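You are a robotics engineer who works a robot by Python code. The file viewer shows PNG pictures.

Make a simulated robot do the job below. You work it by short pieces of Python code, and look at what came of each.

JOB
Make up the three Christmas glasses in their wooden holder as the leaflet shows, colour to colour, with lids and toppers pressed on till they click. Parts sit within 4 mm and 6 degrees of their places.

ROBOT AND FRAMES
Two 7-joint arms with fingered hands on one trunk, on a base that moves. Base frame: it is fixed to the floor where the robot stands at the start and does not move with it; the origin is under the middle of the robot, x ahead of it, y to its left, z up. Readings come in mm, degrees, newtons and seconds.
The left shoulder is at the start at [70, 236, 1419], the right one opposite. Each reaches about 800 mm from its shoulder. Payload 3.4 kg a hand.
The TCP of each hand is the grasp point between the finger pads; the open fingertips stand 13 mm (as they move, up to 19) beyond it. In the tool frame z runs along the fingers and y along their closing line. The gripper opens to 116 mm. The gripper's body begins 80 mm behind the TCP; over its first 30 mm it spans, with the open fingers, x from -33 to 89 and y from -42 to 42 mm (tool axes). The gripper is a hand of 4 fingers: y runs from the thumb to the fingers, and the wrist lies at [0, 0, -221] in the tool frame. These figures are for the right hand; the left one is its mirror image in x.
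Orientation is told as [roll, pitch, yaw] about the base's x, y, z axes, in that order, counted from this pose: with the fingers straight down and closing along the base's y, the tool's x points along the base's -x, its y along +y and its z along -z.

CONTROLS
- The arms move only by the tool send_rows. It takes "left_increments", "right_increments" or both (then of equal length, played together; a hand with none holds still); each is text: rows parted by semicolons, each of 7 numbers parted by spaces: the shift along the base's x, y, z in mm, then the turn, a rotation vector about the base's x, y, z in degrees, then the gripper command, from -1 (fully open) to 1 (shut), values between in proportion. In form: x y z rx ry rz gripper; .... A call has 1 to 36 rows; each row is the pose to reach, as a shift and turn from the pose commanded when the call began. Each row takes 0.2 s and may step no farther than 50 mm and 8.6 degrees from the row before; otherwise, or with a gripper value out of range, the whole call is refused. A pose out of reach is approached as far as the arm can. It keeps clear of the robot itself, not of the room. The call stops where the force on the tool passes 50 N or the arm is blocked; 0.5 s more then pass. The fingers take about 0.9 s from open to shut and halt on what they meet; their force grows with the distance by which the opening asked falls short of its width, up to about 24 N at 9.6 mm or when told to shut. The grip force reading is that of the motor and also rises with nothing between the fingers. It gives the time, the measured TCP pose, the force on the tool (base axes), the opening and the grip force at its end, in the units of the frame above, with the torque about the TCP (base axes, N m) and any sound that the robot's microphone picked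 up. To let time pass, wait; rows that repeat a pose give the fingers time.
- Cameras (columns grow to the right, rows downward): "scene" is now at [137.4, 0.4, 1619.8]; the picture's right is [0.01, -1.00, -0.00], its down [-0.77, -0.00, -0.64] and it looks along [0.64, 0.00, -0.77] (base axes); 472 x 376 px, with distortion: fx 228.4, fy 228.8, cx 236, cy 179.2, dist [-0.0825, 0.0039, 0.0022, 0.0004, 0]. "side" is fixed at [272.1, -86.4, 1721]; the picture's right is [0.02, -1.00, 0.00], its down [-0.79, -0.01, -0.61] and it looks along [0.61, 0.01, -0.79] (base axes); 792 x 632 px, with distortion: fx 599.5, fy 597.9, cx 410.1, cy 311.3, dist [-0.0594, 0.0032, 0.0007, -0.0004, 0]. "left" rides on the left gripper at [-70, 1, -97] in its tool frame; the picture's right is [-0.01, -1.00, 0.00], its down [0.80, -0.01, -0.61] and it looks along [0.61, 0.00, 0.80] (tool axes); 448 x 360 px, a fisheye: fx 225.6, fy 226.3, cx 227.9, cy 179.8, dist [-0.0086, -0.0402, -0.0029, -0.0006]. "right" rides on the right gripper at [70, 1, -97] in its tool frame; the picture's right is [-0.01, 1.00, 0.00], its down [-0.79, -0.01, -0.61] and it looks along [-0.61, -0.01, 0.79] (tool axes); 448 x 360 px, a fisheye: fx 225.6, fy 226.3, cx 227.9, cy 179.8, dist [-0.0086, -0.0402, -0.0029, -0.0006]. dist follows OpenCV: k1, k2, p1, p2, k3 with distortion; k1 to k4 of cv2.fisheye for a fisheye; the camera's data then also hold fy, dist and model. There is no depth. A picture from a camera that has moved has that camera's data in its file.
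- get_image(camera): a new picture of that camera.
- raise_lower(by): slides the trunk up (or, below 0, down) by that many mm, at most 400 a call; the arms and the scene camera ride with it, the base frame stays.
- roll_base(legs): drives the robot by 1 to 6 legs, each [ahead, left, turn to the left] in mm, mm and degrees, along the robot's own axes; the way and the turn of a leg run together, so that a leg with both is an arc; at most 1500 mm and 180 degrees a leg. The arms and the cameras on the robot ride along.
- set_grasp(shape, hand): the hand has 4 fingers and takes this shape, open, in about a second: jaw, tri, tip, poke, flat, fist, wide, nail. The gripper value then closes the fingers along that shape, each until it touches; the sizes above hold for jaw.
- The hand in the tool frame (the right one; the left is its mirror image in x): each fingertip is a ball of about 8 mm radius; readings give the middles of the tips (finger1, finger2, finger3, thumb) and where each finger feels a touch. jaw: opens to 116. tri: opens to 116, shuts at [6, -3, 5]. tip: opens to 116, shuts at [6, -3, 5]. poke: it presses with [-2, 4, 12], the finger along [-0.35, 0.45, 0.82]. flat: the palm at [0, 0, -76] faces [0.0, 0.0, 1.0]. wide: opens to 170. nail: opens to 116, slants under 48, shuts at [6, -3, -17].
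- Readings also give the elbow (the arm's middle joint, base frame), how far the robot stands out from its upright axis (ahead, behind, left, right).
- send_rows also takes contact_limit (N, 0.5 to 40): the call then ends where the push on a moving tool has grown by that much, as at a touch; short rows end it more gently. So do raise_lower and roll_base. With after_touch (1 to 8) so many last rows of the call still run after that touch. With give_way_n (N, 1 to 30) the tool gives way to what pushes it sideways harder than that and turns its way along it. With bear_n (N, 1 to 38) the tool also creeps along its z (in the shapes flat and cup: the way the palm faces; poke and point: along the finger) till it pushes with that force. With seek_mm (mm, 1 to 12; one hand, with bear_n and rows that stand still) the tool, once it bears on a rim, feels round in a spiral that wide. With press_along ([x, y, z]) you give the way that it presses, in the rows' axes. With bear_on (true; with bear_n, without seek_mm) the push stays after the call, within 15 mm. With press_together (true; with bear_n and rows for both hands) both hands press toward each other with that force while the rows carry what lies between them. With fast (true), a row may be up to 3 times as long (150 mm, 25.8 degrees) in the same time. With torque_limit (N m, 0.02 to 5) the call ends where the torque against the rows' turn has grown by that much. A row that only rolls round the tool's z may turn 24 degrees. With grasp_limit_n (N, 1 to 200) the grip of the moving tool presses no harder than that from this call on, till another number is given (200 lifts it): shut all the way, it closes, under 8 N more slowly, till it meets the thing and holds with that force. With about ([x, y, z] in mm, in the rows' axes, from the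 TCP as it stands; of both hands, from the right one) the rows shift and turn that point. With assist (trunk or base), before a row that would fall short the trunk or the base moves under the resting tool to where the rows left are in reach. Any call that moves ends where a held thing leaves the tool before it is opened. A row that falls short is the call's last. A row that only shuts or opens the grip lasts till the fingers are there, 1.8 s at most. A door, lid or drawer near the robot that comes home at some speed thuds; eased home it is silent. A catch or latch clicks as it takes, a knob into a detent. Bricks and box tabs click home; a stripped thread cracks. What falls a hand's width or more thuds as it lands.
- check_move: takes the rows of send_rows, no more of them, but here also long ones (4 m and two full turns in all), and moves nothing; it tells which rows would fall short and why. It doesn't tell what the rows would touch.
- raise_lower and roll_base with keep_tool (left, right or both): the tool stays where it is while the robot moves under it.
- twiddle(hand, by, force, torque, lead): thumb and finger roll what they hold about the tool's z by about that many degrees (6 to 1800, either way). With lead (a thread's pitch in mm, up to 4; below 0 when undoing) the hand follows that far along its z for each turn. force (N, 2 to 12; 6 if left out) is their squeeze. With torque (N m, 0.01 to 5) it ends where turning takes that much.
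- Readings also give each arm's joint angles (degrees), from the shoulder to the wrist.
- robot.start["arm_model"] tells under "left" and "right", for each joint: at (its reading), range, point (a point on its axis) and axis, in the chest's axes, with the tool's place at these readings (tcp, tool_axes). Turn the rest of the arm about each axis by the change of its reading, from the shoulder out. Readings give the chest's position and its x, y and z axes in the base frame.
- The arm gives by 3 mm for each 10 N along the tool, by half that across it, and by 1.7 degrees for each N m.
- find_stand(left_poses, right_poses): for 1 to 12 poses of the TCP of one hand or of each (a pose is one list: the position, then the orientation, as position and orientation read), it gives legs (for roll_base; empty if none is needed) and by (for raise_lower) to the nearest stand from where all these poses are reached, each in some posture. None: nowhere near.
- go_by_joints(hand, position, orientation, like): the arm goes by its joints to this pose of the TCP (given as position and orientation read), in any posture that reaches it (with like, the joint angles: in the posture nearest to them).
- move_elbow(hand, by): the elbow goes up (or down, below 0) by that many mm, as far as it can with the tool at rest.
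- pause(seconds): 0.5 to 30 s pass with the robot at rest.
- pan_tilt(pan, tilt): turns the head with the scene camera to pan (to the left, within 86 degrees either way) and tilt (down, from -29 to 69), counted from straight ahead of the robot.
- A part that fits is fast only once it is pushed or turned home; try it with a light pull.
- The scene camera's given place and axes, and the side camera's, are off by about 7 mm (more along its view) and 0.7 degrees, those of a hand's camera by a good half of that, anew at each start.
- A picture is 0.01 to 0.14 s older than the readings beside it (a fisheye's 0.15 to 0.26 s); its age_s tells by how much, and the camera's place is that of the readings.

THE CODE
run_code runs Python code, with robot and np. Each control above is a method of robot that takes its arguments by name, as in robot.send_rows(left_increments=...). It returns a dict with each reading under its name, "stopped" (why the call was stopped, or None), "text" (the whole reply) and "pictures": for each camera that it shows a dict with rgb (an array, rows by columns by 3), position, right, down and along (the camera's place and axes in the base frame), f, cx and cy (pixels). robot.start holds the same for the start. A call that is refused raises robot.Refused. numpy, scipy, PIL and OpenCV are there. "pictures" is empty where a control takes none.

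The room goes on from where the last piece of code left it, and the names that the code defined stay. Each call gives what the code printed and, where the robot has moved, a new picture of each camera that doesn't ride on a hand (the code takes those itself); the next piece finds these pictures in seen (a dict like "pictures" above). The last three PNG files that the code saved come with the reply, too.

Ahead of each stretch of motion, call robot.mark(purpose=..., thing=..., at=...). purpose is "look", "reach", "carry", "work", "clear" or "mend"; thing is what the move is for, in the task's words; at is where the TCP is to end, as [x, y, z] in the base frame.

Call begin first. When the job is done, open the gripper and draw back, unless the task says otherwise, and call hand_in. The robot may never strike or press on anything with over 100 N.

Request:
begin()

```text
The code runs in /workdir/runs/start0.
t: 0.0
left_position: [563.9, 176.1, 1097.5]
left_orientation: [0.1, 0.0, 0.1]
left_force: [0.3, 0.1, -0.2]
left_wrist_torque: [0.0, 0.0, 0.02]
left_finger_gap: 115.9
left_finger_force: 0.0
left_shape: jaw
left_fingertips: [[-19.1, 66.4, 4.6], [18.4, 65.9, 4.8], [18.8, -66.4, 5.4], [-19.8, -66.4, 4.9]]
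left_joint angles: [64.2, 27.9, -65.9, 71.1, -115.2, 92.6, -52.2]
left_elbow: [303.5, 341.2, 1320.1]
right_position: [467.9, -203.7, 1024.7]
right_orientation: [0.1, 0.1, 0.0]
right_force: [-0.3, -0.5, 0.9]
right_wrist_torque: [-0.04, -0.01, 0.0]
right_finger_gap: 115.8
right_finger_force: 0.1
right_shape: jaw
right_fingertips: [[18.5, 66.1, 4.8], [-18.6, 65.7, 4.2], [-18.6, -65.8, 5.3], [18.9, -65.5, 5.2]]
right_joint angles: [23.1, 23.6, -27.4, 95.6, 31.7, -105.0, -61.7]
right_elbow: [194.2, -333.6, 1192.8]
trunk travel left (down, up): [-925.0, 15.0]
robot x, y, heading: [-2.5, 0.7, 0.1]
stands out: [659.0, 263.0, 417.0, 406.0]
chest position: [4.3, 1.6, 1419.4]
chest axes: [[1.0, 0.0, -0.003], [0.0, 1.0, 0.0], [0.003, 0.0, 1.0]]
head pan, tilt: [0.3, 49.7]
at 0 s; pictures: scene, side
```

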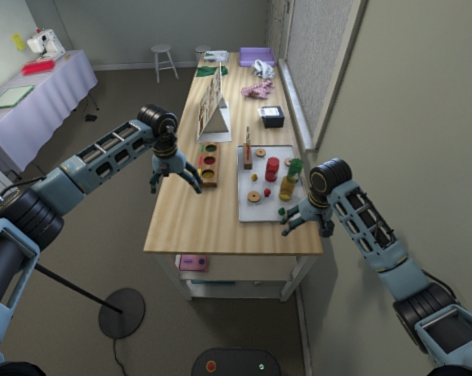

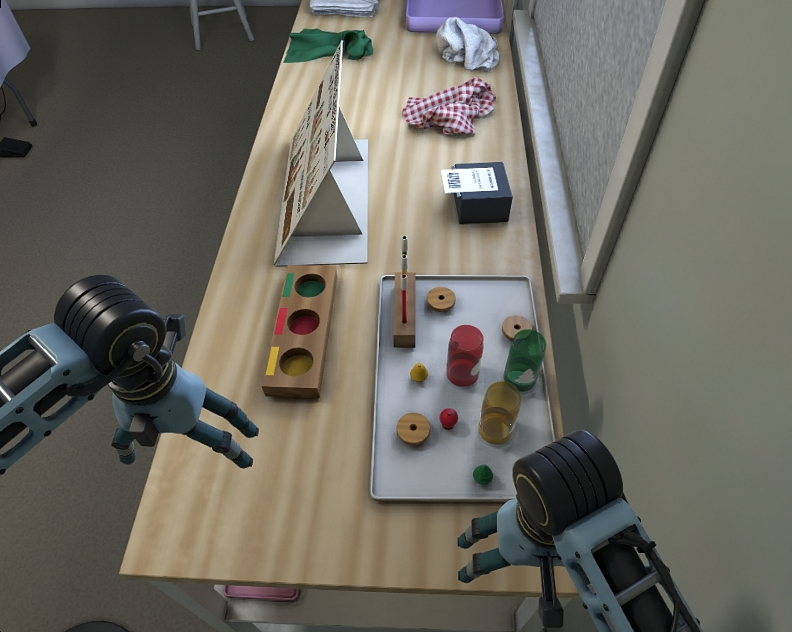

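```python
import cv2, json
from PIL import Image
print(robot.start.keys())
for k,v in robot.start.items():
    if k not in('pictures','text'): print(k, v)
P={}
for c in ['scene','side','left','right']:
    r=robot.get_image(camera=c)
    print(r.keys())
    P[c]=r['pictures'][c]
    print(c,{k:v for k,v in P[c].items() if k!='rgb'})
def save(img,name,s=1,box=None):
    im=Image.fromarray(np.asarray(img).astype(np.uint8))
    if box: im=im.crop(box)
    im=im.resize((int(im.width*s),int(im.height*s)),Image.BICUBIC)
    im.save(name)
save(P['left']['rgb'],'l.png',2)
save(P['right']['rgb'],'r.png',2)
save(P['side']['rgb'],'s.png',3.5,(250,210,570,520))
```

```text
dict_keys(['stopped', 'text', 't', 'left_position', 'left_orientation', 'left_force', 'left_wrist_torque', 'left_finger_gap', 'left_finger_force', 'left_shape', 'left_fingertips', 'left_joint angles', 'left_elbow', 'right_position', 'right_orientation', 'right_force', 'right_wrist_torque', 'right_finger_gap', 'right_finger_force', 'right_shape', 'right_fingertips', 'right_joint angles', 'right_elbow', 'trunk travel left (down, up)', 'robot x, y, heading', 'stands out', 'chest position', 'chest axes', 'head pan, tilt', 'pictures', 'arm_model'])
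stopped None
t 0.0
left_position [563.9, 176.1, 1097.5]
left_orientation [0.1, 0.0, 0.1]
left_force [0.3, 0.1, -0.2]
left_wrist_torque [0.0, 0.0, 0.02]
left_finger_gap 115.9
left_finger_force 0.0
left_shape jaw
left_fingertips [[-19.1, 66.4, 4.6], [18.4, 65.9, 4.8], [18.8, -66.4, 5.4], [-19.8, -66.4, 4.9]]
left_joint angles [64.2, 27.9, -65.9, 71.1, -115.2, 92.6, -52.2]
left_elbow [303.5, 341.2, 1320.1]
right_position [467.9, -203.7, 1024.7]
right_orientation [0.1, 0.1, 0.0]
right_force [-0.3, -0.5, 0.9]
right_wrist_torque [-0.04, -0.01, 0.0]
right_finger_gap 115.8
right_finger_force 0.1
right_shape jaw
right_fingertips [[18.5, 66.1, 4.8], [-18.6, 65.7, 4.2], [-18.6, -65.8, 5.3], [18.9, -65.5, 5.2]]
right_joint angles [23.1, 23.6, -27.4, 95.6, 31.7, -105.0, -61.7]
right_elbow [194.2, -333.6, 1192.8]
trunk travel left (down, up) [-925.0, 15.0]
robot x, y, heading [-2.5, 0.7, 0.1]
stands out [659.0, 263.0, 417.0, 406.0]
chest position [4.3, 1.6, 1419.4]
chest axes [[1.0, 0.0, -0.003], [0.0, 1.0, 0.0], [0.003, 0.0, 1.0]]
head pan, tilt [0.3, 49.7]
arm_model {'left': {'at': [64.21, 27.85, -65.86, 71.06, -115.2, 92.61, -52.19], 'range': [[-66.0, 170.0], [-23.0, 147.0], [-147.0, 147.0], [2.0, 144.0], [-164.0, 164.0], [-115.0, 115.0], [-172.0, 172.0]], 'point': [[65.7, 169.2, 0.3], [65.7, 236.1, 0.3], [131.1, 274.5, -31.1], [299.8, 340.8, -99.0], [392.9, 301.6, -106.2], [555.9, 175.4, -95.8], [556.3, 175.4, -150.8]], 'axis': [[0.0, -1.0, 0.0], [0.4323, 0.0, 0.9017], [-0.7972, -0.4672, 0.3823], [-0.2222, -0.3616, -0.9055], [-0.7897, 0.6114, -0.0504], [0.612, 0.7908, 0.0042], [-0.0065, -0.0004, 1.0]], 'slides': [False, False, False, False, False, False, False], 'tcp': [557.3, 175.5, -317.2], 'tool_axes': [[-1.0, -0.0013, -0.0065], [-0.0013, 1.0, 0.0003], [0.0065, 0.0004, -1.0]]},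 'right': {'at': [23.11, 23.6, -27.39, 95.55, 31.66, -104.97, -61.66], 'range': [[-66.0, 170.0], [-23.0, 147.0], [-147.0, 147.0], [2.0, 144.0], [-164.0, 164.0], [-115.0, 115.0], [-172.0, 172.0]], 'point': [[65.7, -169.1, 0.3], [65.7, -236.0, 0.3], [95.4, -268.9, -68.8], [190.2, -333.5, -224.7], [285.5, -299.2, -222.7], [460.7, -204.6, -168.6], [461.0, -204.6, -223.6]], 'axis': [[0.0, -1.0, 0.0], [-0.9186, 0.0, -0.3953], [0.3622, -0.4004, -0.8417], [0.2821, -0.8136, 0.5084], [0.8492, 0.4584, 0.2623], [0.4745, -0.8803, 0.0022], [0.0047, 0.0, -1.0]], 'slides': [False, False, False, False, False, False, False], 'tcp': [461.8, -204.6, -390.0], 'tool_axes': [[-1.0, 0.0002, -0.0047], [0.0002, 1.0, 0.0], [0.0047, 0.0, -1.0]]}}
dict_keys(['stopped', 'text', 'taken', 'pictures'])
scene {'position': array([1.3740e+02, 4.0000e-01, 1.6198e+03]), 'right': array([ 5.7e-03, -1.0e+00, -1.0e-04]), 'down': array([-0.7651, -0.0043, -0.6439]), 'along': array([ 0.6439,  0.0037, -0.7651]), 'f': 228.4, 'cx': 236.0, 'cy': 179.2, 'fy': 228.8, 'dist': array([-0.0825,  0.0039,  0.0022,  0.0004,  0.    ]), 'model': 'radial', 'age_s': 0.047}
dict_keys(['stopped', 'text', 'taken', 'pictures'])
side {'position': array([ 272.1,  -86.4, 1721. ]), 'right': array([ 0.0163, -0.9999,  0.    ]), 'down': array([-0.7887, -0.0129, -0.6146]), 'along': array([ 0.6145,  0.01  , -0.7888]), 'f': 599.5, 'cx': 410.1, 'cy': 311.3, 'fy': 597.9, 'dist': array([-0.0594,  0.0032,  0.0007, -0.0004,  0.    ]), 'model': 'radial', 'age_s': 0.025}
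dict_keys(['stopped', 'text', 'taken', 'pictures'])
left {'position': array([ 633. ,  174.7, 1194.9]), 'right': array([ 9.600e-03, -9.999e-01,  3.000e-04]), 'down': array([-0.7956, -0.0074,  0.6059]), 'along': array([-0.6058, -0.006 , -0.7956]), 'f': 225.6, 'cx': 227.9, 'cy': 179.8, 'fy': 226.3, 'dist': array([-0.0086, -0.0402, -0.0029, -0.0006]), 'model': 'fisheye', 'age_s': 0.227}
dict_keys(['stopped', 'text', 'taken', 'pictures'])
right {'position': array([ 399.6, -203.1, 1124.5]), 'right': array([1.02e-02, 1.00e+00, 5.00e-04]), 'down': array([ 0.7959, -0.0085,  0.6054]), 'along': array([ 0.6053, -0.0058, -0.7959]), 'f': 225.6, 'cx': 227.9, 'cy': 179.8, 'fy': 226.3, 'dist': array([-0.0086, -0.0402, -0.0029, -0.0006]), 'model': 'fisheye', 'age_s': 0.168}
at 0 s; pictures: l.png, r.png, s.png
```

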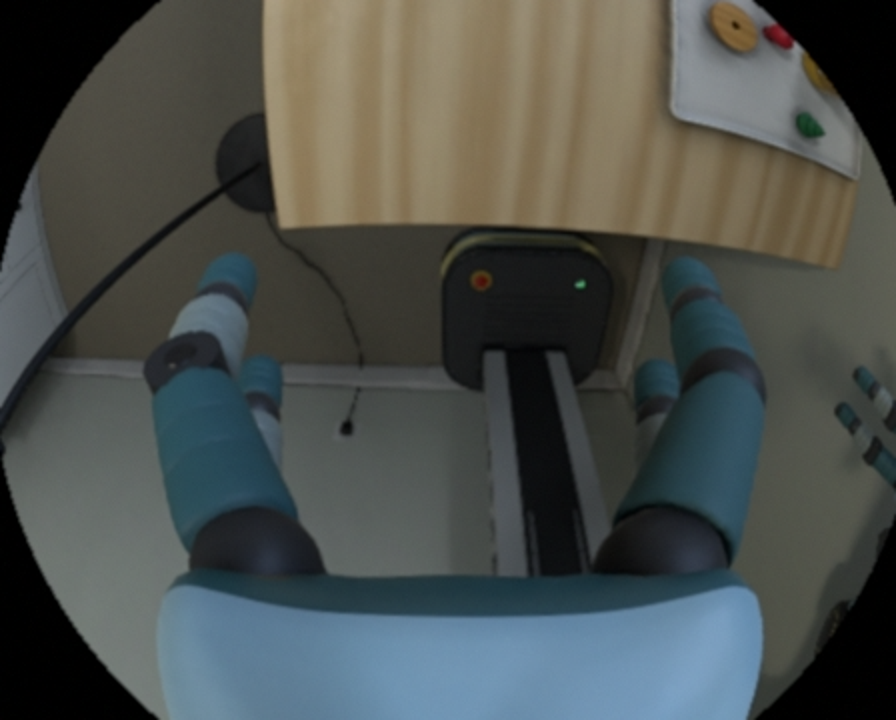

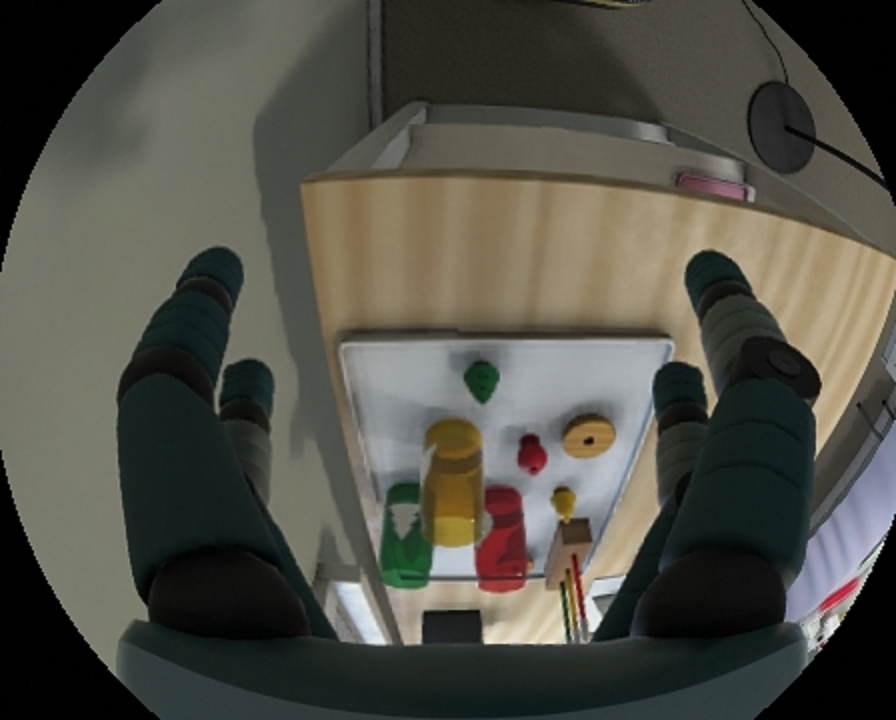

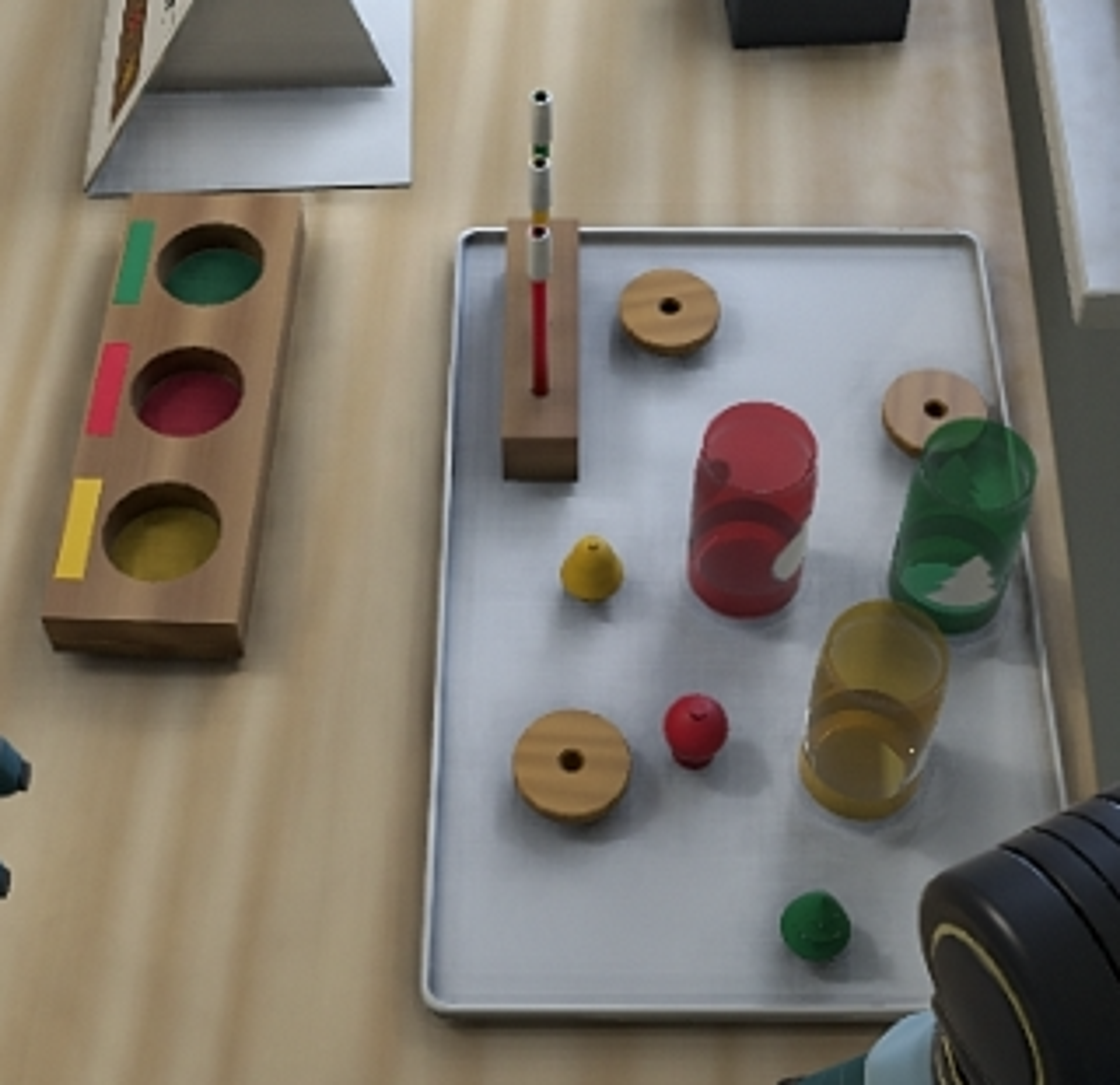

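```python
from scipy.spatial.transform import Rotation as Rot
from scipy.optimize import least_squares
def KD(p):
    return np.array([[p['f'],0,p['cx']],[0,p['fy'],p['cy']],[0,0,1.]]), np.array(p['dist'],float)
def Rc(p):
    R=np.array([p['right'],p['down'],p['along']],float)
    u,s,vt=np.linalg.svd(R); return u@vt
def proj(p,X):
    X=np.atleast_2d(np.array(X,float)); c=(X-p['position'])@Rc(p).T
    K,D=KD(p)
    if p['model']=='fisheye':
        r=np.hypot(c[:,0],c[:,1]); th=np.arctan2(r,c[:,2])
        td=th*(1+D[0]*th**2+D[1]*th**4+D[2]*th**6+D[3]*th**8)
        s=td/np.maximum(r,1e-9); x=c[:,0]*s;y=c[:,1]*s
    else:
        a=c[:,0]/c[:,2];b=c[:,1]/c[:,2];r2=a*a+b*b
        k=1+D[0]*r2+D[1]*r2**2+D[4]*r2**3
        x=a*k+2*D[2]*a*b+D[3]*(r2+2*a*a); y=b*k+D[2]*(r2+2*b*b)+2*D[3]*a*b
    return np.stack([K[0,0]*x+K[0,2],K[1,1]*y+K[1,2]],1)
def ray(p,uv):
    K,D=KD(p); uv=np.array(uv,float)
    if p['model']=='fisheye':
        x=(uv[0]-K[0,2])/K[0,0];y=(uv[1]-K[1,2])/K[1,1];td=np.hypot(x,y);th=td
        for i in range(30): th=td/(1+D[0]*th**2+D[1]*th**4+D[2]*th**6+D[3]*th**8)
        d=np.array([np.sin(th)*x/max(td,1e-9),np.sin(th)*y/max(td,1e-9),np.cos(th)])
    else:
        n=cv2.undistortPoints(uv.reshape(1,1,2),K,D).ravel(); d=np.array([n[0],n[1],1.])
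    d=Rc(p).T@d; return d/np.linalg.norm(d)
def onz(p,uv,z):
    d=ray(p,uv); o=np.array(p['position']); return o+d*(z-o[2])/d[2]
def tri(obs):
    A=np.zeros((3,3));b=np.zeros(3)
    for p,uv in obs:
        d=ray(p,uv);M=np.eye(3)-np.outer(d,d);A+=M;b+=M@p['position']
    X=np.linalg.solve(A,b)
    return X.round(1),[ (proj(p,X)[0]-uv).round(1).tolist() for p,uv in obs]
np.set_printoptions(suppress=True,precision=2,linewidth=150)
S=P['side'];C=P['scene'];RR=P['right'];LL=P['left']
sc=lambda u,v:(250+(u+.5)/3.5-.5,210+(v+.5)/3.5-.5)
h2=lambda u,v:((u+.5)/2-.5,(v+.5)/2-.5)
print('lid1',tri([(S,sc(571,761)),(RR,h2(589,440)),(LL,h2(736,24))]))
print('tray FL',tri([(S,sc(428,1003)),(RR,h2(672,341)),(LL,h2(674,116))]))
print('table corner L',tri([(S,(120,573)),(C,(144,250)),(LL,h2(279,228))]))
print('table corner R',tri([(C,(323,254)),(RR,h2(302,184)),(LL,h2(836,267))]))
print('green tip',tri([(S,sc(824,897)),(RR,h2(483,403)),(LL,h2(825,133))]))
save(S['rgb'],'s.png',4,(260,30,380,280))
save(C['rgb'],'c.png',2.5)
```

```text
lid1 (array([729.2, -77.2, 825. ]), [[-3.8, -0.9], [-2.3, -0.2], [0.9, 1.1]])
tray FL (array([612. , -16.5, 819.2]), [[-3.5, -0.6], [-2.1, -0.2], [1.1, 1.0]])
table corner L (array([487.3, 353.6, 786. ]), [[-1.7, 4.6], [1.1, -1.3], [-1.3, -0.5]])
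table corner R (array([ 479.8, -330. ,  784.7]), [[-0.2, -2.2], [-2.8, -1.4], [-2.0, 0.5]])
green tip (array([ 652. , -189.2,  850. ]), [[-4.3, -1.2], [-3.5, -0.4], [0.4, 0.9]])
at 0 s; pictures: s.png, c.png
```

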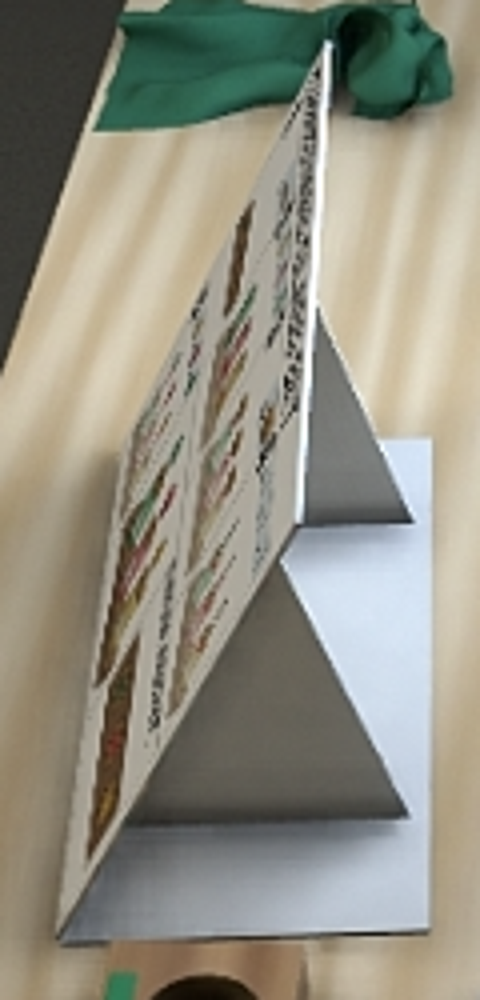

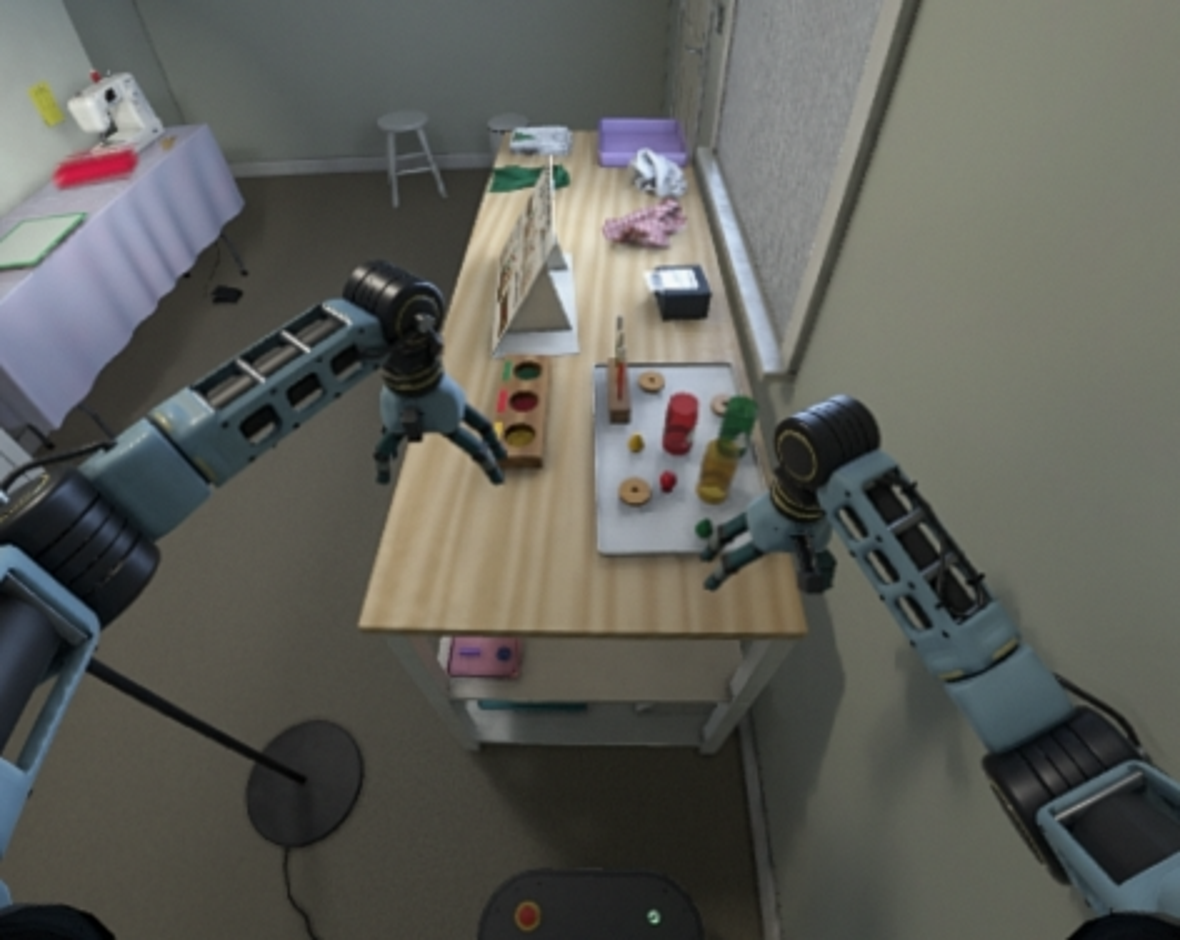

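```python
c25=lambda u,v:((u+.5)/2.5-.5,(v+.5)/2.5-.5)
print('lamp base',onz(C,c25(304,780),20), onz(C,c25(362,770),10),onz(C,c25(248,795),10),onz(C,c25(320,722),10))
print('lamp tri',tri([(C,c25(304,780)),(RR,h2(786,128)),(LL,h2(262,162))]))
print('table leg L',onz(C,c25(474,750),0),'R',onz(C,c25(708,753),0))
print('wall',onz(C,c25(742,740),0),onz(C,c25(766,930),0))
print('base front',[onz(C,c25(600,870),z) for z in(200,250,300)])
print('side table',onz(C,c25(52,445),0),onz(C,c25(245,273),0), onz(C,c25(120,440),0))
print('stool',onz(C,c25(396,205),0),onz(C,c25(444,195),0))
for n,uv in dict(g=(211,263),r=(188,391),y=(163,531),straw1=(540,395),lid2=(669,306),lid3=(935,408)).items():
    print(n,onz(S,sc(*uv),835))
print('leaflet',onz(S,(275,265),800),onz(S,(367,263),800),onz(S,(367,139),800))
print('leaflet top',tri([(S,(342,41)),(C,c25(551,158))]),tri([(S,(335,160)),(C,c25(553,245))]))
print('table left edge',onz(S,(120,573),800),onz(S,(200,310),800),onz(S,(300,0),800))
print(robot.find_stand(left_poses=[[1020,130,950,0,0,0],[840,130,950,0,0,0]])['text'])
print(robot.find_stand(right_poses=[[1020,130,950,0,0,0],[840,130,950,0,0,0],[650,-190,830,0,0,0],[950,-280,830,0,0,0]])['text'])
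```

```text
lamp base [380.62 733.3   20.  ] [412.89 590.82  10.  ] [338.48 876.38  10.  ] [526.78 734.74  10.  ]
lamp tri (array([398.7, 723.6,  31.3]), [[1.5, -3.3], [-2.6, -1.8], [-3.4, 3.5]])
table leg L [472.31 308.     0.  ] R [ 468.68 -303.12    0.  ]
wall [ 499.65 -397.1     0.  ] [  85.   -395.98    0.  ]
base front [array([200.05, -17.94, 200.  ]), array([197.85, -17.3 , 250.  ]), array([195.64, -16.65, 300.  ])]
side table [1515.31 2208.52    0.  ] [2712.83 1852.62    0.  ] [1540.91 1899.62    0.  ]
stool [3421.09 1197.87    0.  ] [3539.56  925.09    0.  ]
g [1024.69  120.61  835.  ]
r [935.45 122.16 835.  ]
y [846.96 123.71 835.  ]
straw1 [935.86 -64.19 835.  ]
lid2 [ 997.82 -133.18  835.  ]
lid3 [ 930.66 -272.18  835.  ]
leaflet [1107.47  208.22  800.  ] [1115.83   17.    800.  ] [1541.94   43.3   800.  ]
leaflet top (array([1753.6,  116.6,  952.5]), [[-1.6, -0.9], [0.6, 0.3]]) (array([1206.9,   79. ,  997.3]), [[-3.0, -1.5], [1.1, 0.6]])
table left edge [490.69 346.4  800.  ] [986.23 338.05 800.  ] [2323.97  319.72  800.  ]
legs: [[825.0, 675.0, 0.0], [0.0, 0.0, -90.0]]
by: -200.0
legs: None
by: None
at 0 s; pictures: scene, side
```

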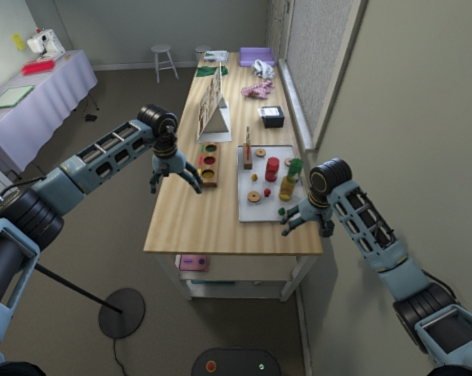

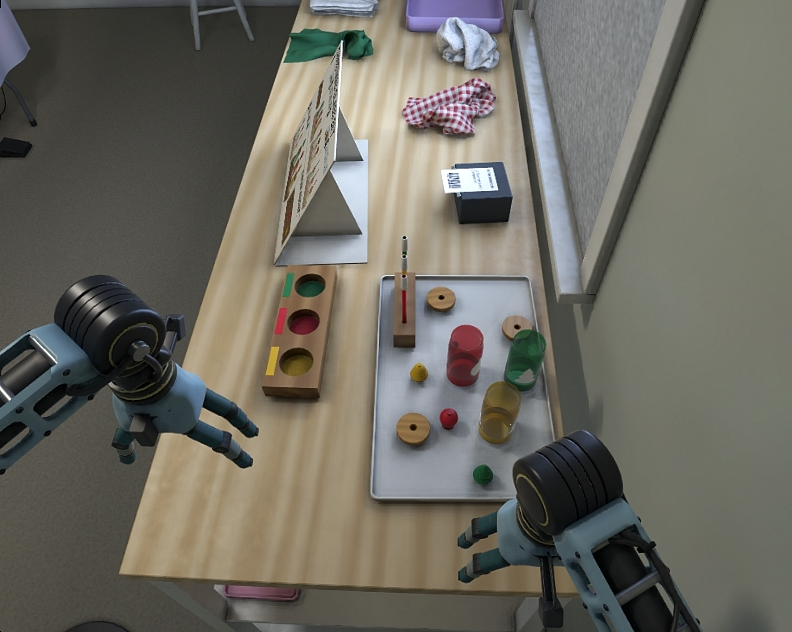

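```python
print('back wall',[onz(LL,h2(*uv),0) for uv in [(400,367),(100,358),(600,368)]])
print('base corners',[onz(LL,h2(*uv),220) for uv in [(442,280),(612,290),(530,232),(445,350),(470,388),(590,385)]])
print('base sides C',[onz(C,c25(*uv),220) for uv in [(478,935),(703,935),(600,870),(510,877),(670,877)]])
ims=[robot.get_image(camera='side')['pictures']['side']['rgb'].astype(np.float32) for i in range(8)]
Sav=np.mean(ims,0)
src=np.float32([[335,160],[342,41],[290,143],[275,265]])
# seen from the front (+y side): left of the leaflet is +x (far), right is near
dst=np.float32([[1100,30],[50,30],[50,750],[1100,750]])
H=cv2.getPerspectiveTransform(src,dst)
w=cv2.warpPerspective(Sav,H,(1150,780),flags=cv2.INTER_CUBIC)
save(np.clip(w,0,255),'leaf.png',1)
```

```text
back wall [array([-307.93,  356.  ,    0.  ]), array([-279.93, 1731.95,    0.  ]), array([-306.82, -337.59,    0.  ])]
base corners [array([132.9 , 204.19, 220.  ]), array([ 117.81, -226.65,  220.  ]), array([262.22,   0.97, 220.  ]), array([-75.83, 197.82, 220.  ]), array([-208.78,  127.26,  220.  ]), array([-197.16, -225.51,  220.  ])]
base sides C [array([ 84.27, 219.68, 220.  ]), array([  87.09, -217.44,  220.  ]), array([199.17, -17.68, 220.  ]), array([184.41, 164.71, 220.  ]), array([ 186.49, -159.47,  220.  ])]
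at 0 s; pictures: leaf.png
```

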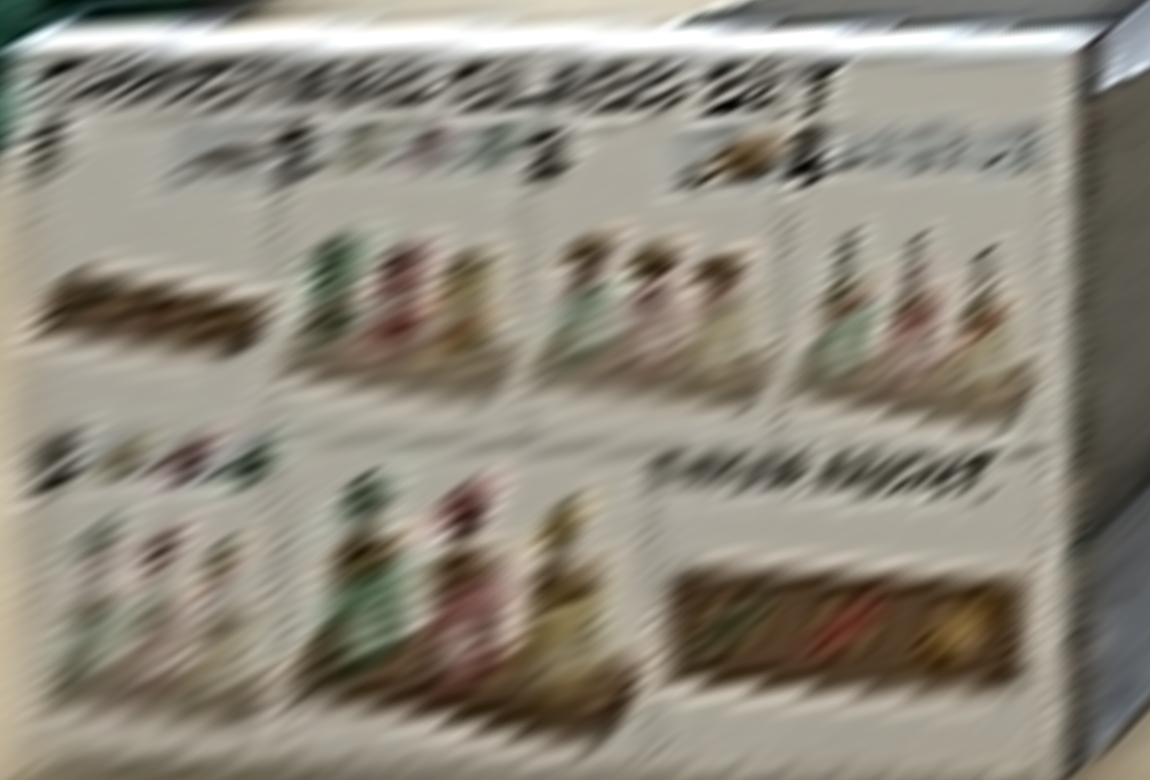

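```python
AM=robot.start['arm_model']
def fk(h,q,full=False):
    m=AM[h];R=np.eye(3);t=np.zeros(3);pts=[]
    for i in range(7):
        p=np.array(m['point'][i]);a=np.array(m['axis'][i]);a=a/np.linalg.norm(a)
        pts.append(R@p+t)
        Ri=Rot.from_rotvec(a*np.radians(q[i]-m['at'][i])).as_matrix()
        t=t+R@(p-Ri@p);R=R@Ri
    T=np.array(m['tool_axes']).T
    if full: return R@np.array(m['tcp'])+t,R@T,np.array(pts)
    return R@np.array(m['tcp'])+t,R@T
R0=np.diag([-1.,1,-1])
def Ro(o): return Rot.from_euler('xyz',o,degrees=True).as_matrix()@R0
def oR(R): return Rot.from_matrix(R@R0.T).as_euler('xyz',degrees=True)
pt=np.array(AM['right']['point'])
print(np.linalg.norm(pt[3]-pt[1]),np.linalg.norm(pt[5]-pt[3]),np.linalg.norm(pt[1]-pt[0]))
for q4 in (2,10,20,30,45,60):
    q=list(AM['right']['at']);q[3]=q4
    _,_,p=fk('right',q,True);print(q4,np.linalg.norm(p[5]-p[1]))
for q in ([0,0,0,2,0,0,0],[90,0,0,2,0,0,0],[90,90,0,2,0,0,0],[0,90,0,2,0,0,0]):
    x,R,p=fk('right',q,True);print(q,x,p[[1,3,5]].tolist(),R[:,2],R[:,0])
for poses in ([[1025,120,930,0,0,0]],[[930,-272,820,0,0,0]],[[998,-133,820,0,0,0]],[[840,-260,900,0,0,0]],[[840,120,930,0,0,0]],[[930,-272,820,0,0,90]],[[930,-272,820,0,-20,0]]):
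    print(poses,repr(robot.find_stand(right_poses=poses)['text']),repr(robot.find_stand(left_poses=poses)['text']))
ims=[robot.get_image(camera='right')['pictures']['right']['rgb'].astype(np.float32) for i in range(8)]
Rav=np.mean(ims,0)
ims=[robot.get_image(camera='scene')['pictures']['scene']['rgb'].astype(np.float32) for i in range(8)]
Cav=np.mean(ims,0)
save(255*(Rav/255)**.7,'r.png',4,(130,0,448,130))
save(255*(Cav/255)**.7,'c.png',5,(130,230,350,376))
save(255*(Sav/255)**.7,'s.png',2.2,(100,520,640,632))
```

```text
275.0118179278847 304.8486017681564 66.9
2 577.9321872763495
10 579.8196732795691
20 578.217387593071
30 572.2263255187528
45 555.1204771239494
60 528.5464792711034
[0, 0, 0, 2, 0, 0, 0] [  86.47 -236.11 -798.74] [[65.7, -236.0, 0.3000000000000007], [95.14583387187352, -236.08563786728004, -273.13202693192966], [78.02893384796982, -236.06131691447106, -577.5011181995869]] [ 0.04 -0.   -1.  ] [-0.  1. -0.]
[90, 0, 0, 2, 0, 0, 0] [ 864.74 -236.11   21.07] [[65.7, -236.0, 0.29999999999999716], [339.1320269319297, -236.08563786728004, 29.745833871873476], [643.501118199587, -236.06131691447106, 12.628933847969762]] [ 1.   -0.    0.04] [ 0.  1. -0.]
[90, 90, 0, 2, 0, 0, 0] [   65.54 -1035.1     18.65] [[65.7, -236.0, 0.29999999999999716], [65.52765548338931, -509.5199894654315, 28.916839073448386], [65.60663257922687, -813.8358213262887, 10.877969416804234]] [-0.   -1.    0.03] [ 1. -0.  0.]
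[0, 90, 0, 2, 0, 0, 0] [   84.05 -1035.1      0.46] [[65.7, -236.0, 0.3000000000000007], [94.3168390734484, -509.5199894654315, 0.4723445166106899], [76.27796941680415, -813.8358213262887, 0.3933674207731883]] [ 0.03 -1.    0.  ] [ 0. -0. -1.]
[[1025, 120, 930, 0, 0, 0]] 'legs: [[825.0, 675.0, 0.0]]\nby: 0.0' 'legs: None\nby: None'
[[930, -272, 820, 0, 0, 0]] 'legs: None\nby: None' 'legs: None\nby: None'
[[998, -133, 820, 0, 0, 0]] 'legs: None\nby: None' 'legs: None\nby: None'
[[840, -260, 900, 0, 0, 0]] 'legs: [[150.0, -75.0, 0.0], [0.0, 0.0, 60.0]]\nby: -300.0' 'legs: [[150.0, -75.0, 0.0], [0.0, 0.0, -90.0]]\nby: -300.0'
[[840, 120, 930, 0, 0, 0]] 'legs: [[150.0, 75.0, 0.0], [0.0, 0.0, 60.0]]\nby: -200.0' 'legs: [[150.0, 0.0, 0.0], [0.0, 0.0, -60.0]]\nby: -200.0'
[[930, -272, 820, 0, 0, 90]] 'legs: None\nby: None' 'legs: None\nby: None'
[[930, -272, 820, 0, -20, 0]] 'legs: [[150.0, -75.0, 0.0], [0.0, 0.0, 60.0]]\nby: -400.0' 'legs: [[150.0, -75.0, 0.0], [0.0, 0.0, -90.0]]\nby: -400.0'
at 0 s; pictures: scene, side, r.png, c.png, s.png
```

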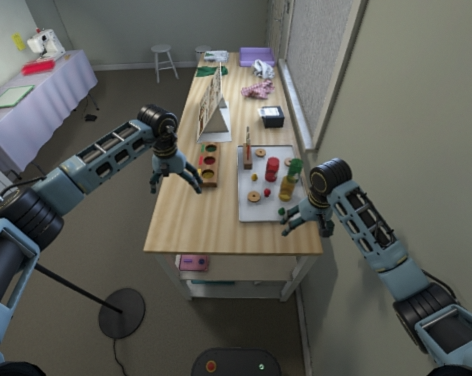

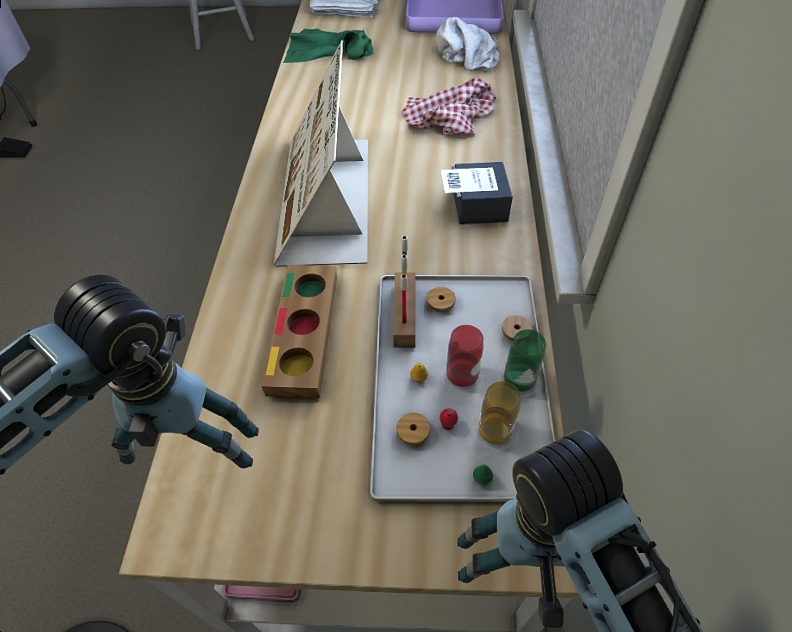

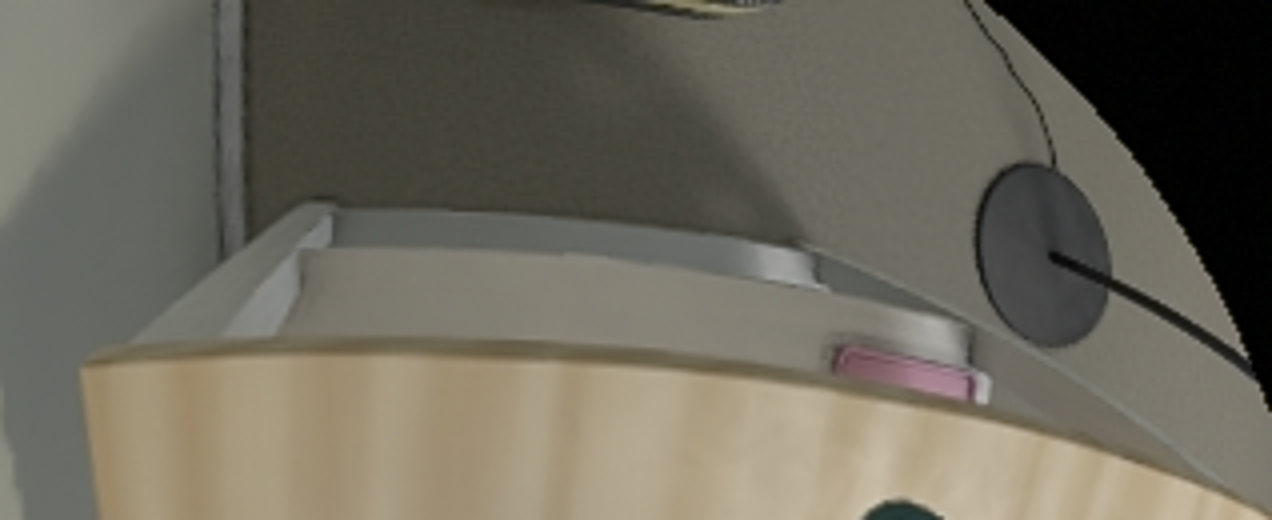

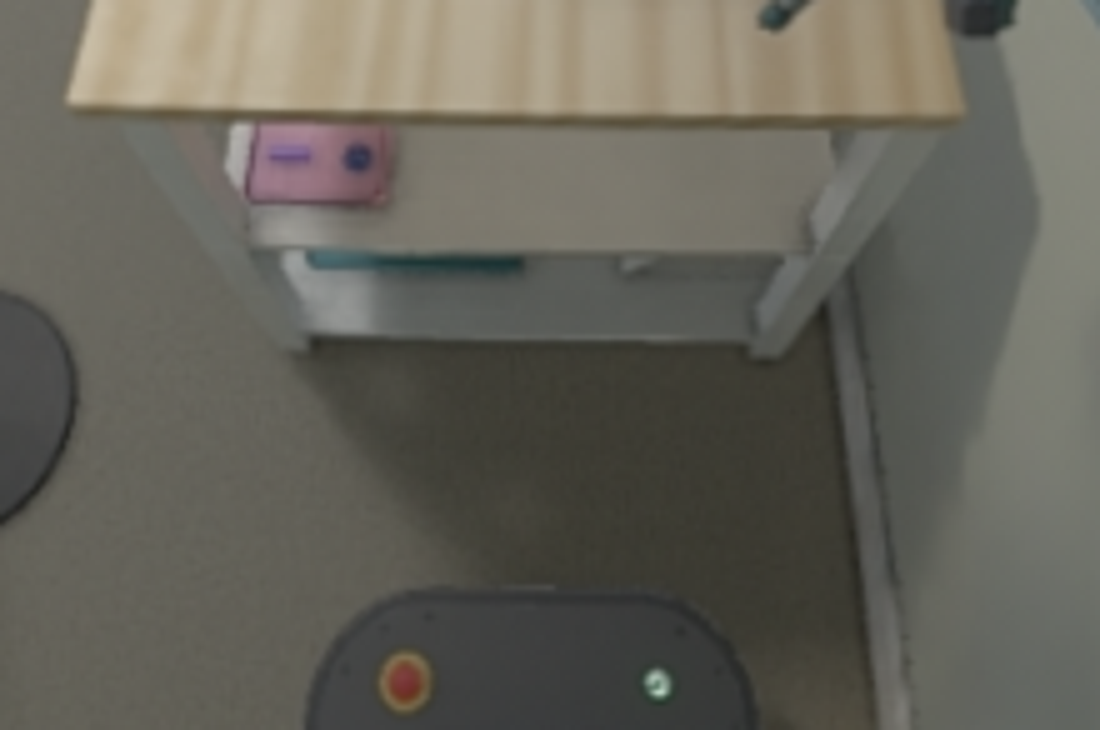

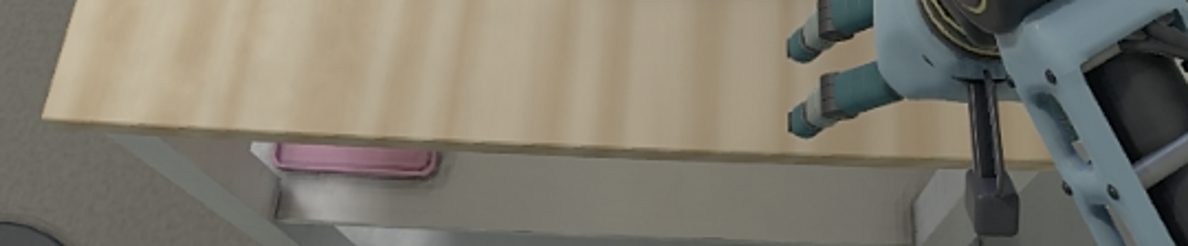

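```python
from PIL import ImageDraw
def avg(cam,n=6):
    ps=[robot.get_image(camera=cam)['pictures'][cam] for i in range(n)]
    p=dict(ps[-1]);p['rgb']=np.mean([q['rgb'].astype(np.float32) for q in ps],0);return p
def zoom(p,name,box,s,g=1.0,pts=None,curves=None,step=10,gain=1):
    a=np.clip(255*(np.clip(gain*np.asarray(p['rgb'],float)/255,0,1))**g,0,255).astype(np.uint8)
    box=[int(b) for b in box]
    im=Image.fromarray(a).crop(box);im=im.resize((im.width*s,im.height*s),Image.BICUBIC)
    d=ImageDraw.Draw(im);f=lambda u,v:((u-box[0]+.5)*s-.5,(v-box[1]+.5)*s-.5)
    for u in range(-(-box[0]//step)*step,box[2],step):
        x=f(u,0)[0];d.line([x,0,x,6],fill='yellow');d.text((x-8,7),str(u),fill='yellow')
    for v in range(-(-box[1]//step)*step,box[3],step):
        y=f(0,v)[1];d.line([0,y,6,y],fill='yellow');d.text((8,y-5),str(v),fill='yellow')
    if pts is not None:
        for uv in np.atleast_2d(pts):
            x,y=f(*uv);d.line([x-4,y,x+4,y],fill='cyan');d.line([x,y-4,x,y+4],fill='cyan')
    for c in (curves or []):
        for uv in c:
            x,y=f(*uv);d.ellipse([x-.8,y-.8,x+.8,y+.8],fill='cyan')
    if name: im.save(name)
    return im
def un(box,s): return lambda x,y:(box[0]+(x+.5)/s-.5,box[1]+(y+.5)/s-.5)
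S=avg('side');C=avg('scene');RR=avg('right');LL=avg('left')
st=robot.start
tips={h:np.array(st[h+'_position'])+np.array(st[h+'_fingertips'])@Ro(st[h+'_orientation']).T for h in('left','right')}
allt=np.vstack([tips['left'],tips['right']])
zoom(RR,'r.png',(160,155,350,330),6,.8)
zoom(C,'c.png',(135,120,335,260),6,.9,pts=proj(C,allt))
zoom(LL,'l.png',(320,0,448,145),6,.8)
```

```text
at 0 s; pictures: r.png, c.png, l.png
```

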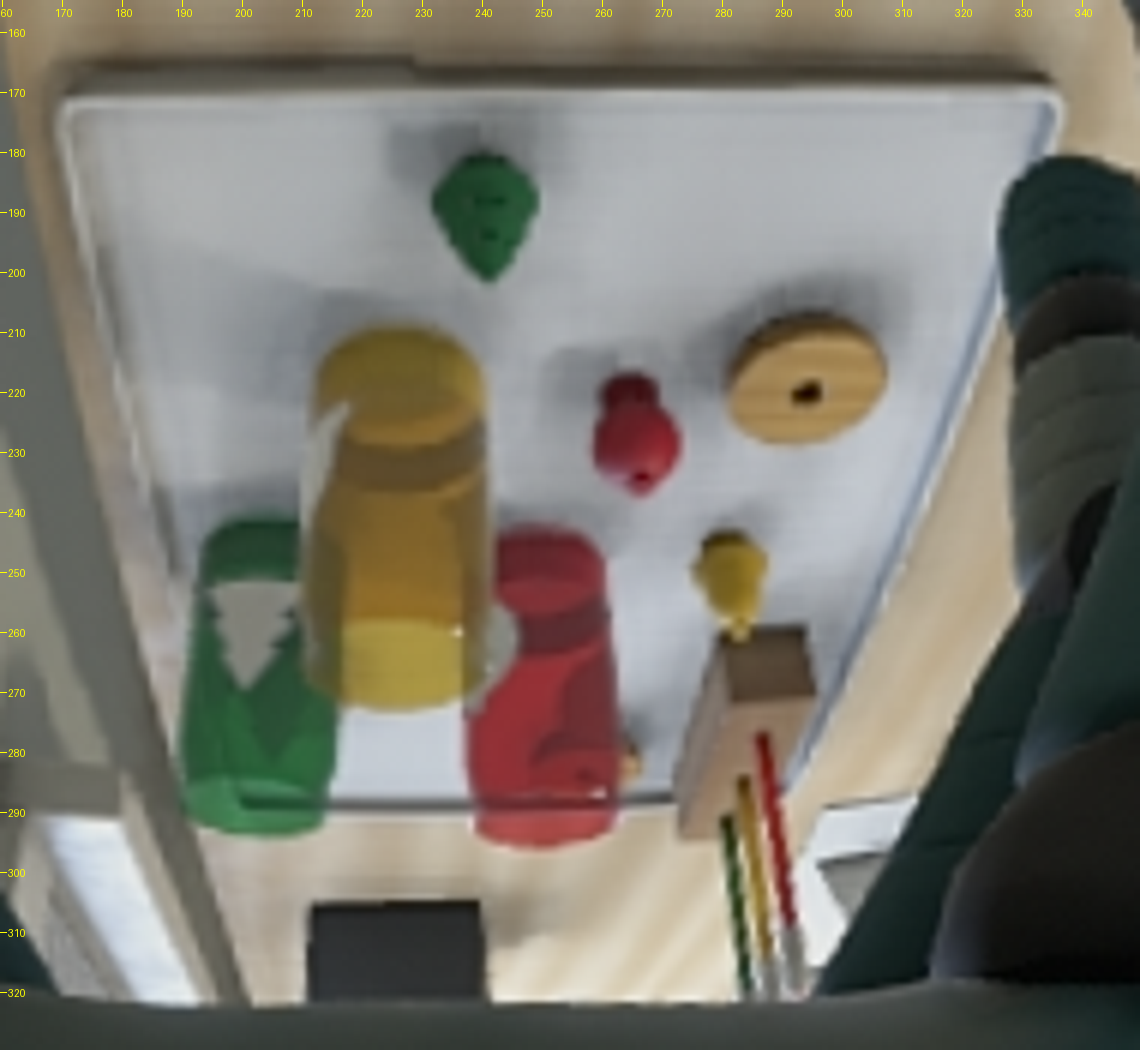

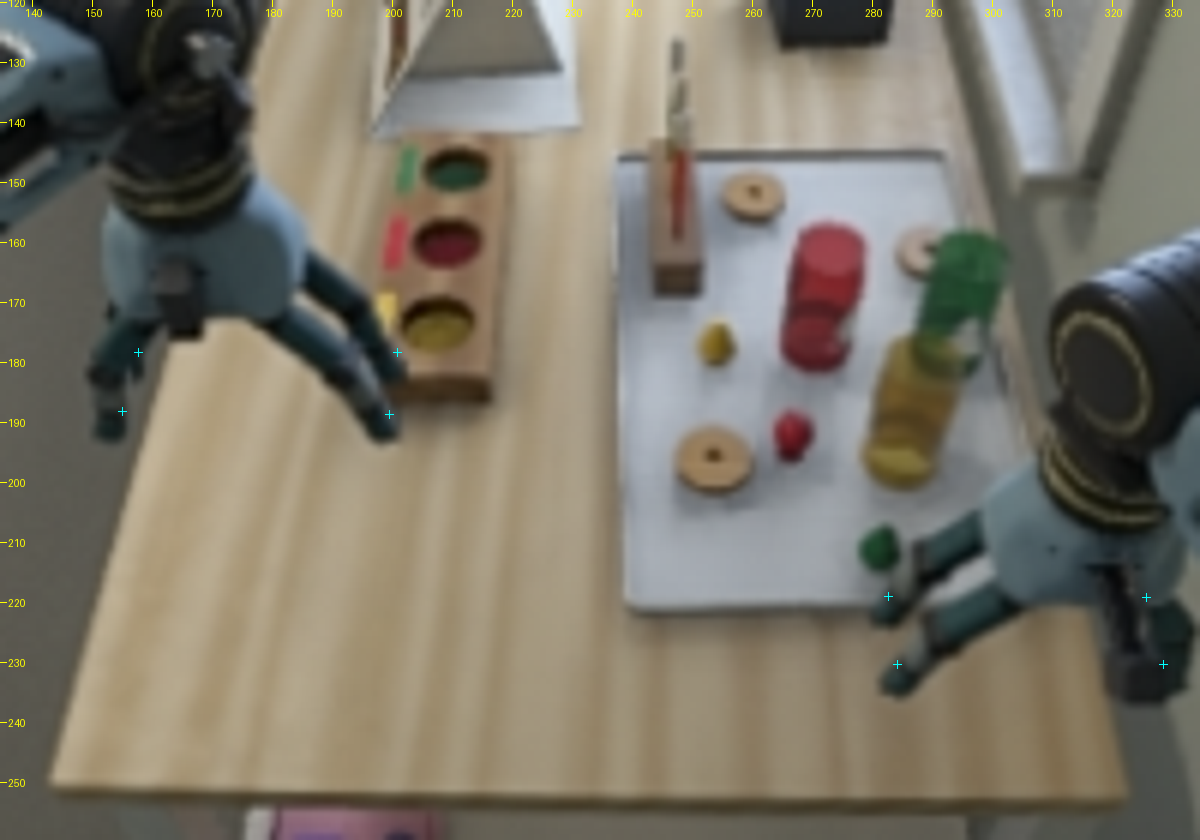

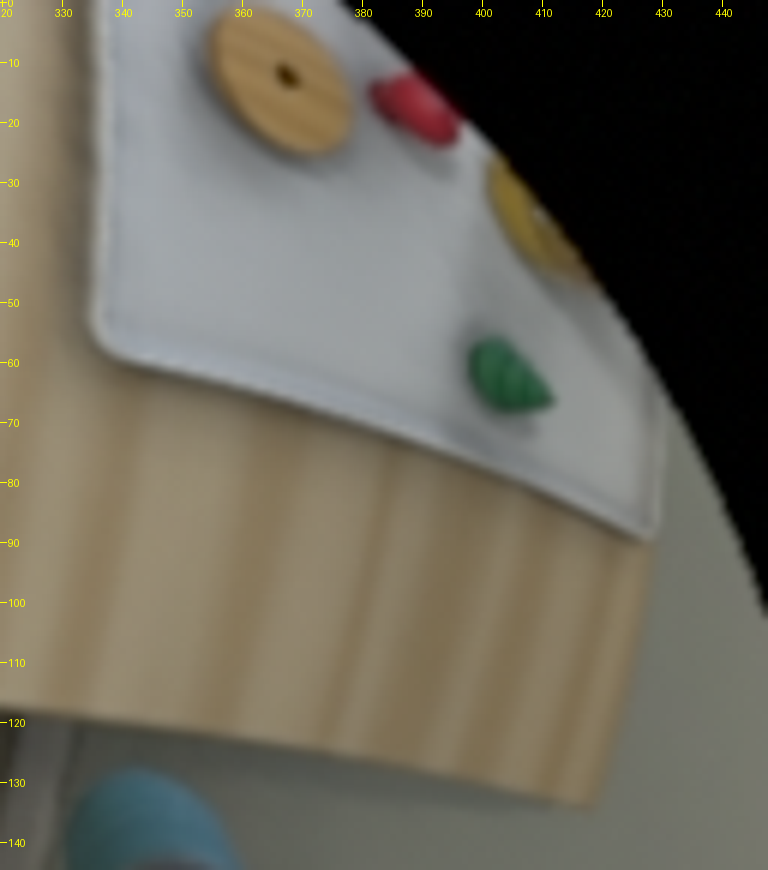

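```python
zoom(S,'s1.png',(360,225,560,400),6,.9)
zoom(S,'s2.png',(360,375,560,595),5,.9,pts=proj(S,allt))
zoom(S,'s3.png',(105,250,350,480),5,.9,pts=proj(S,allt))
```

```text
at 0 s; pictures: s1.png, s2.png, s3.png
```

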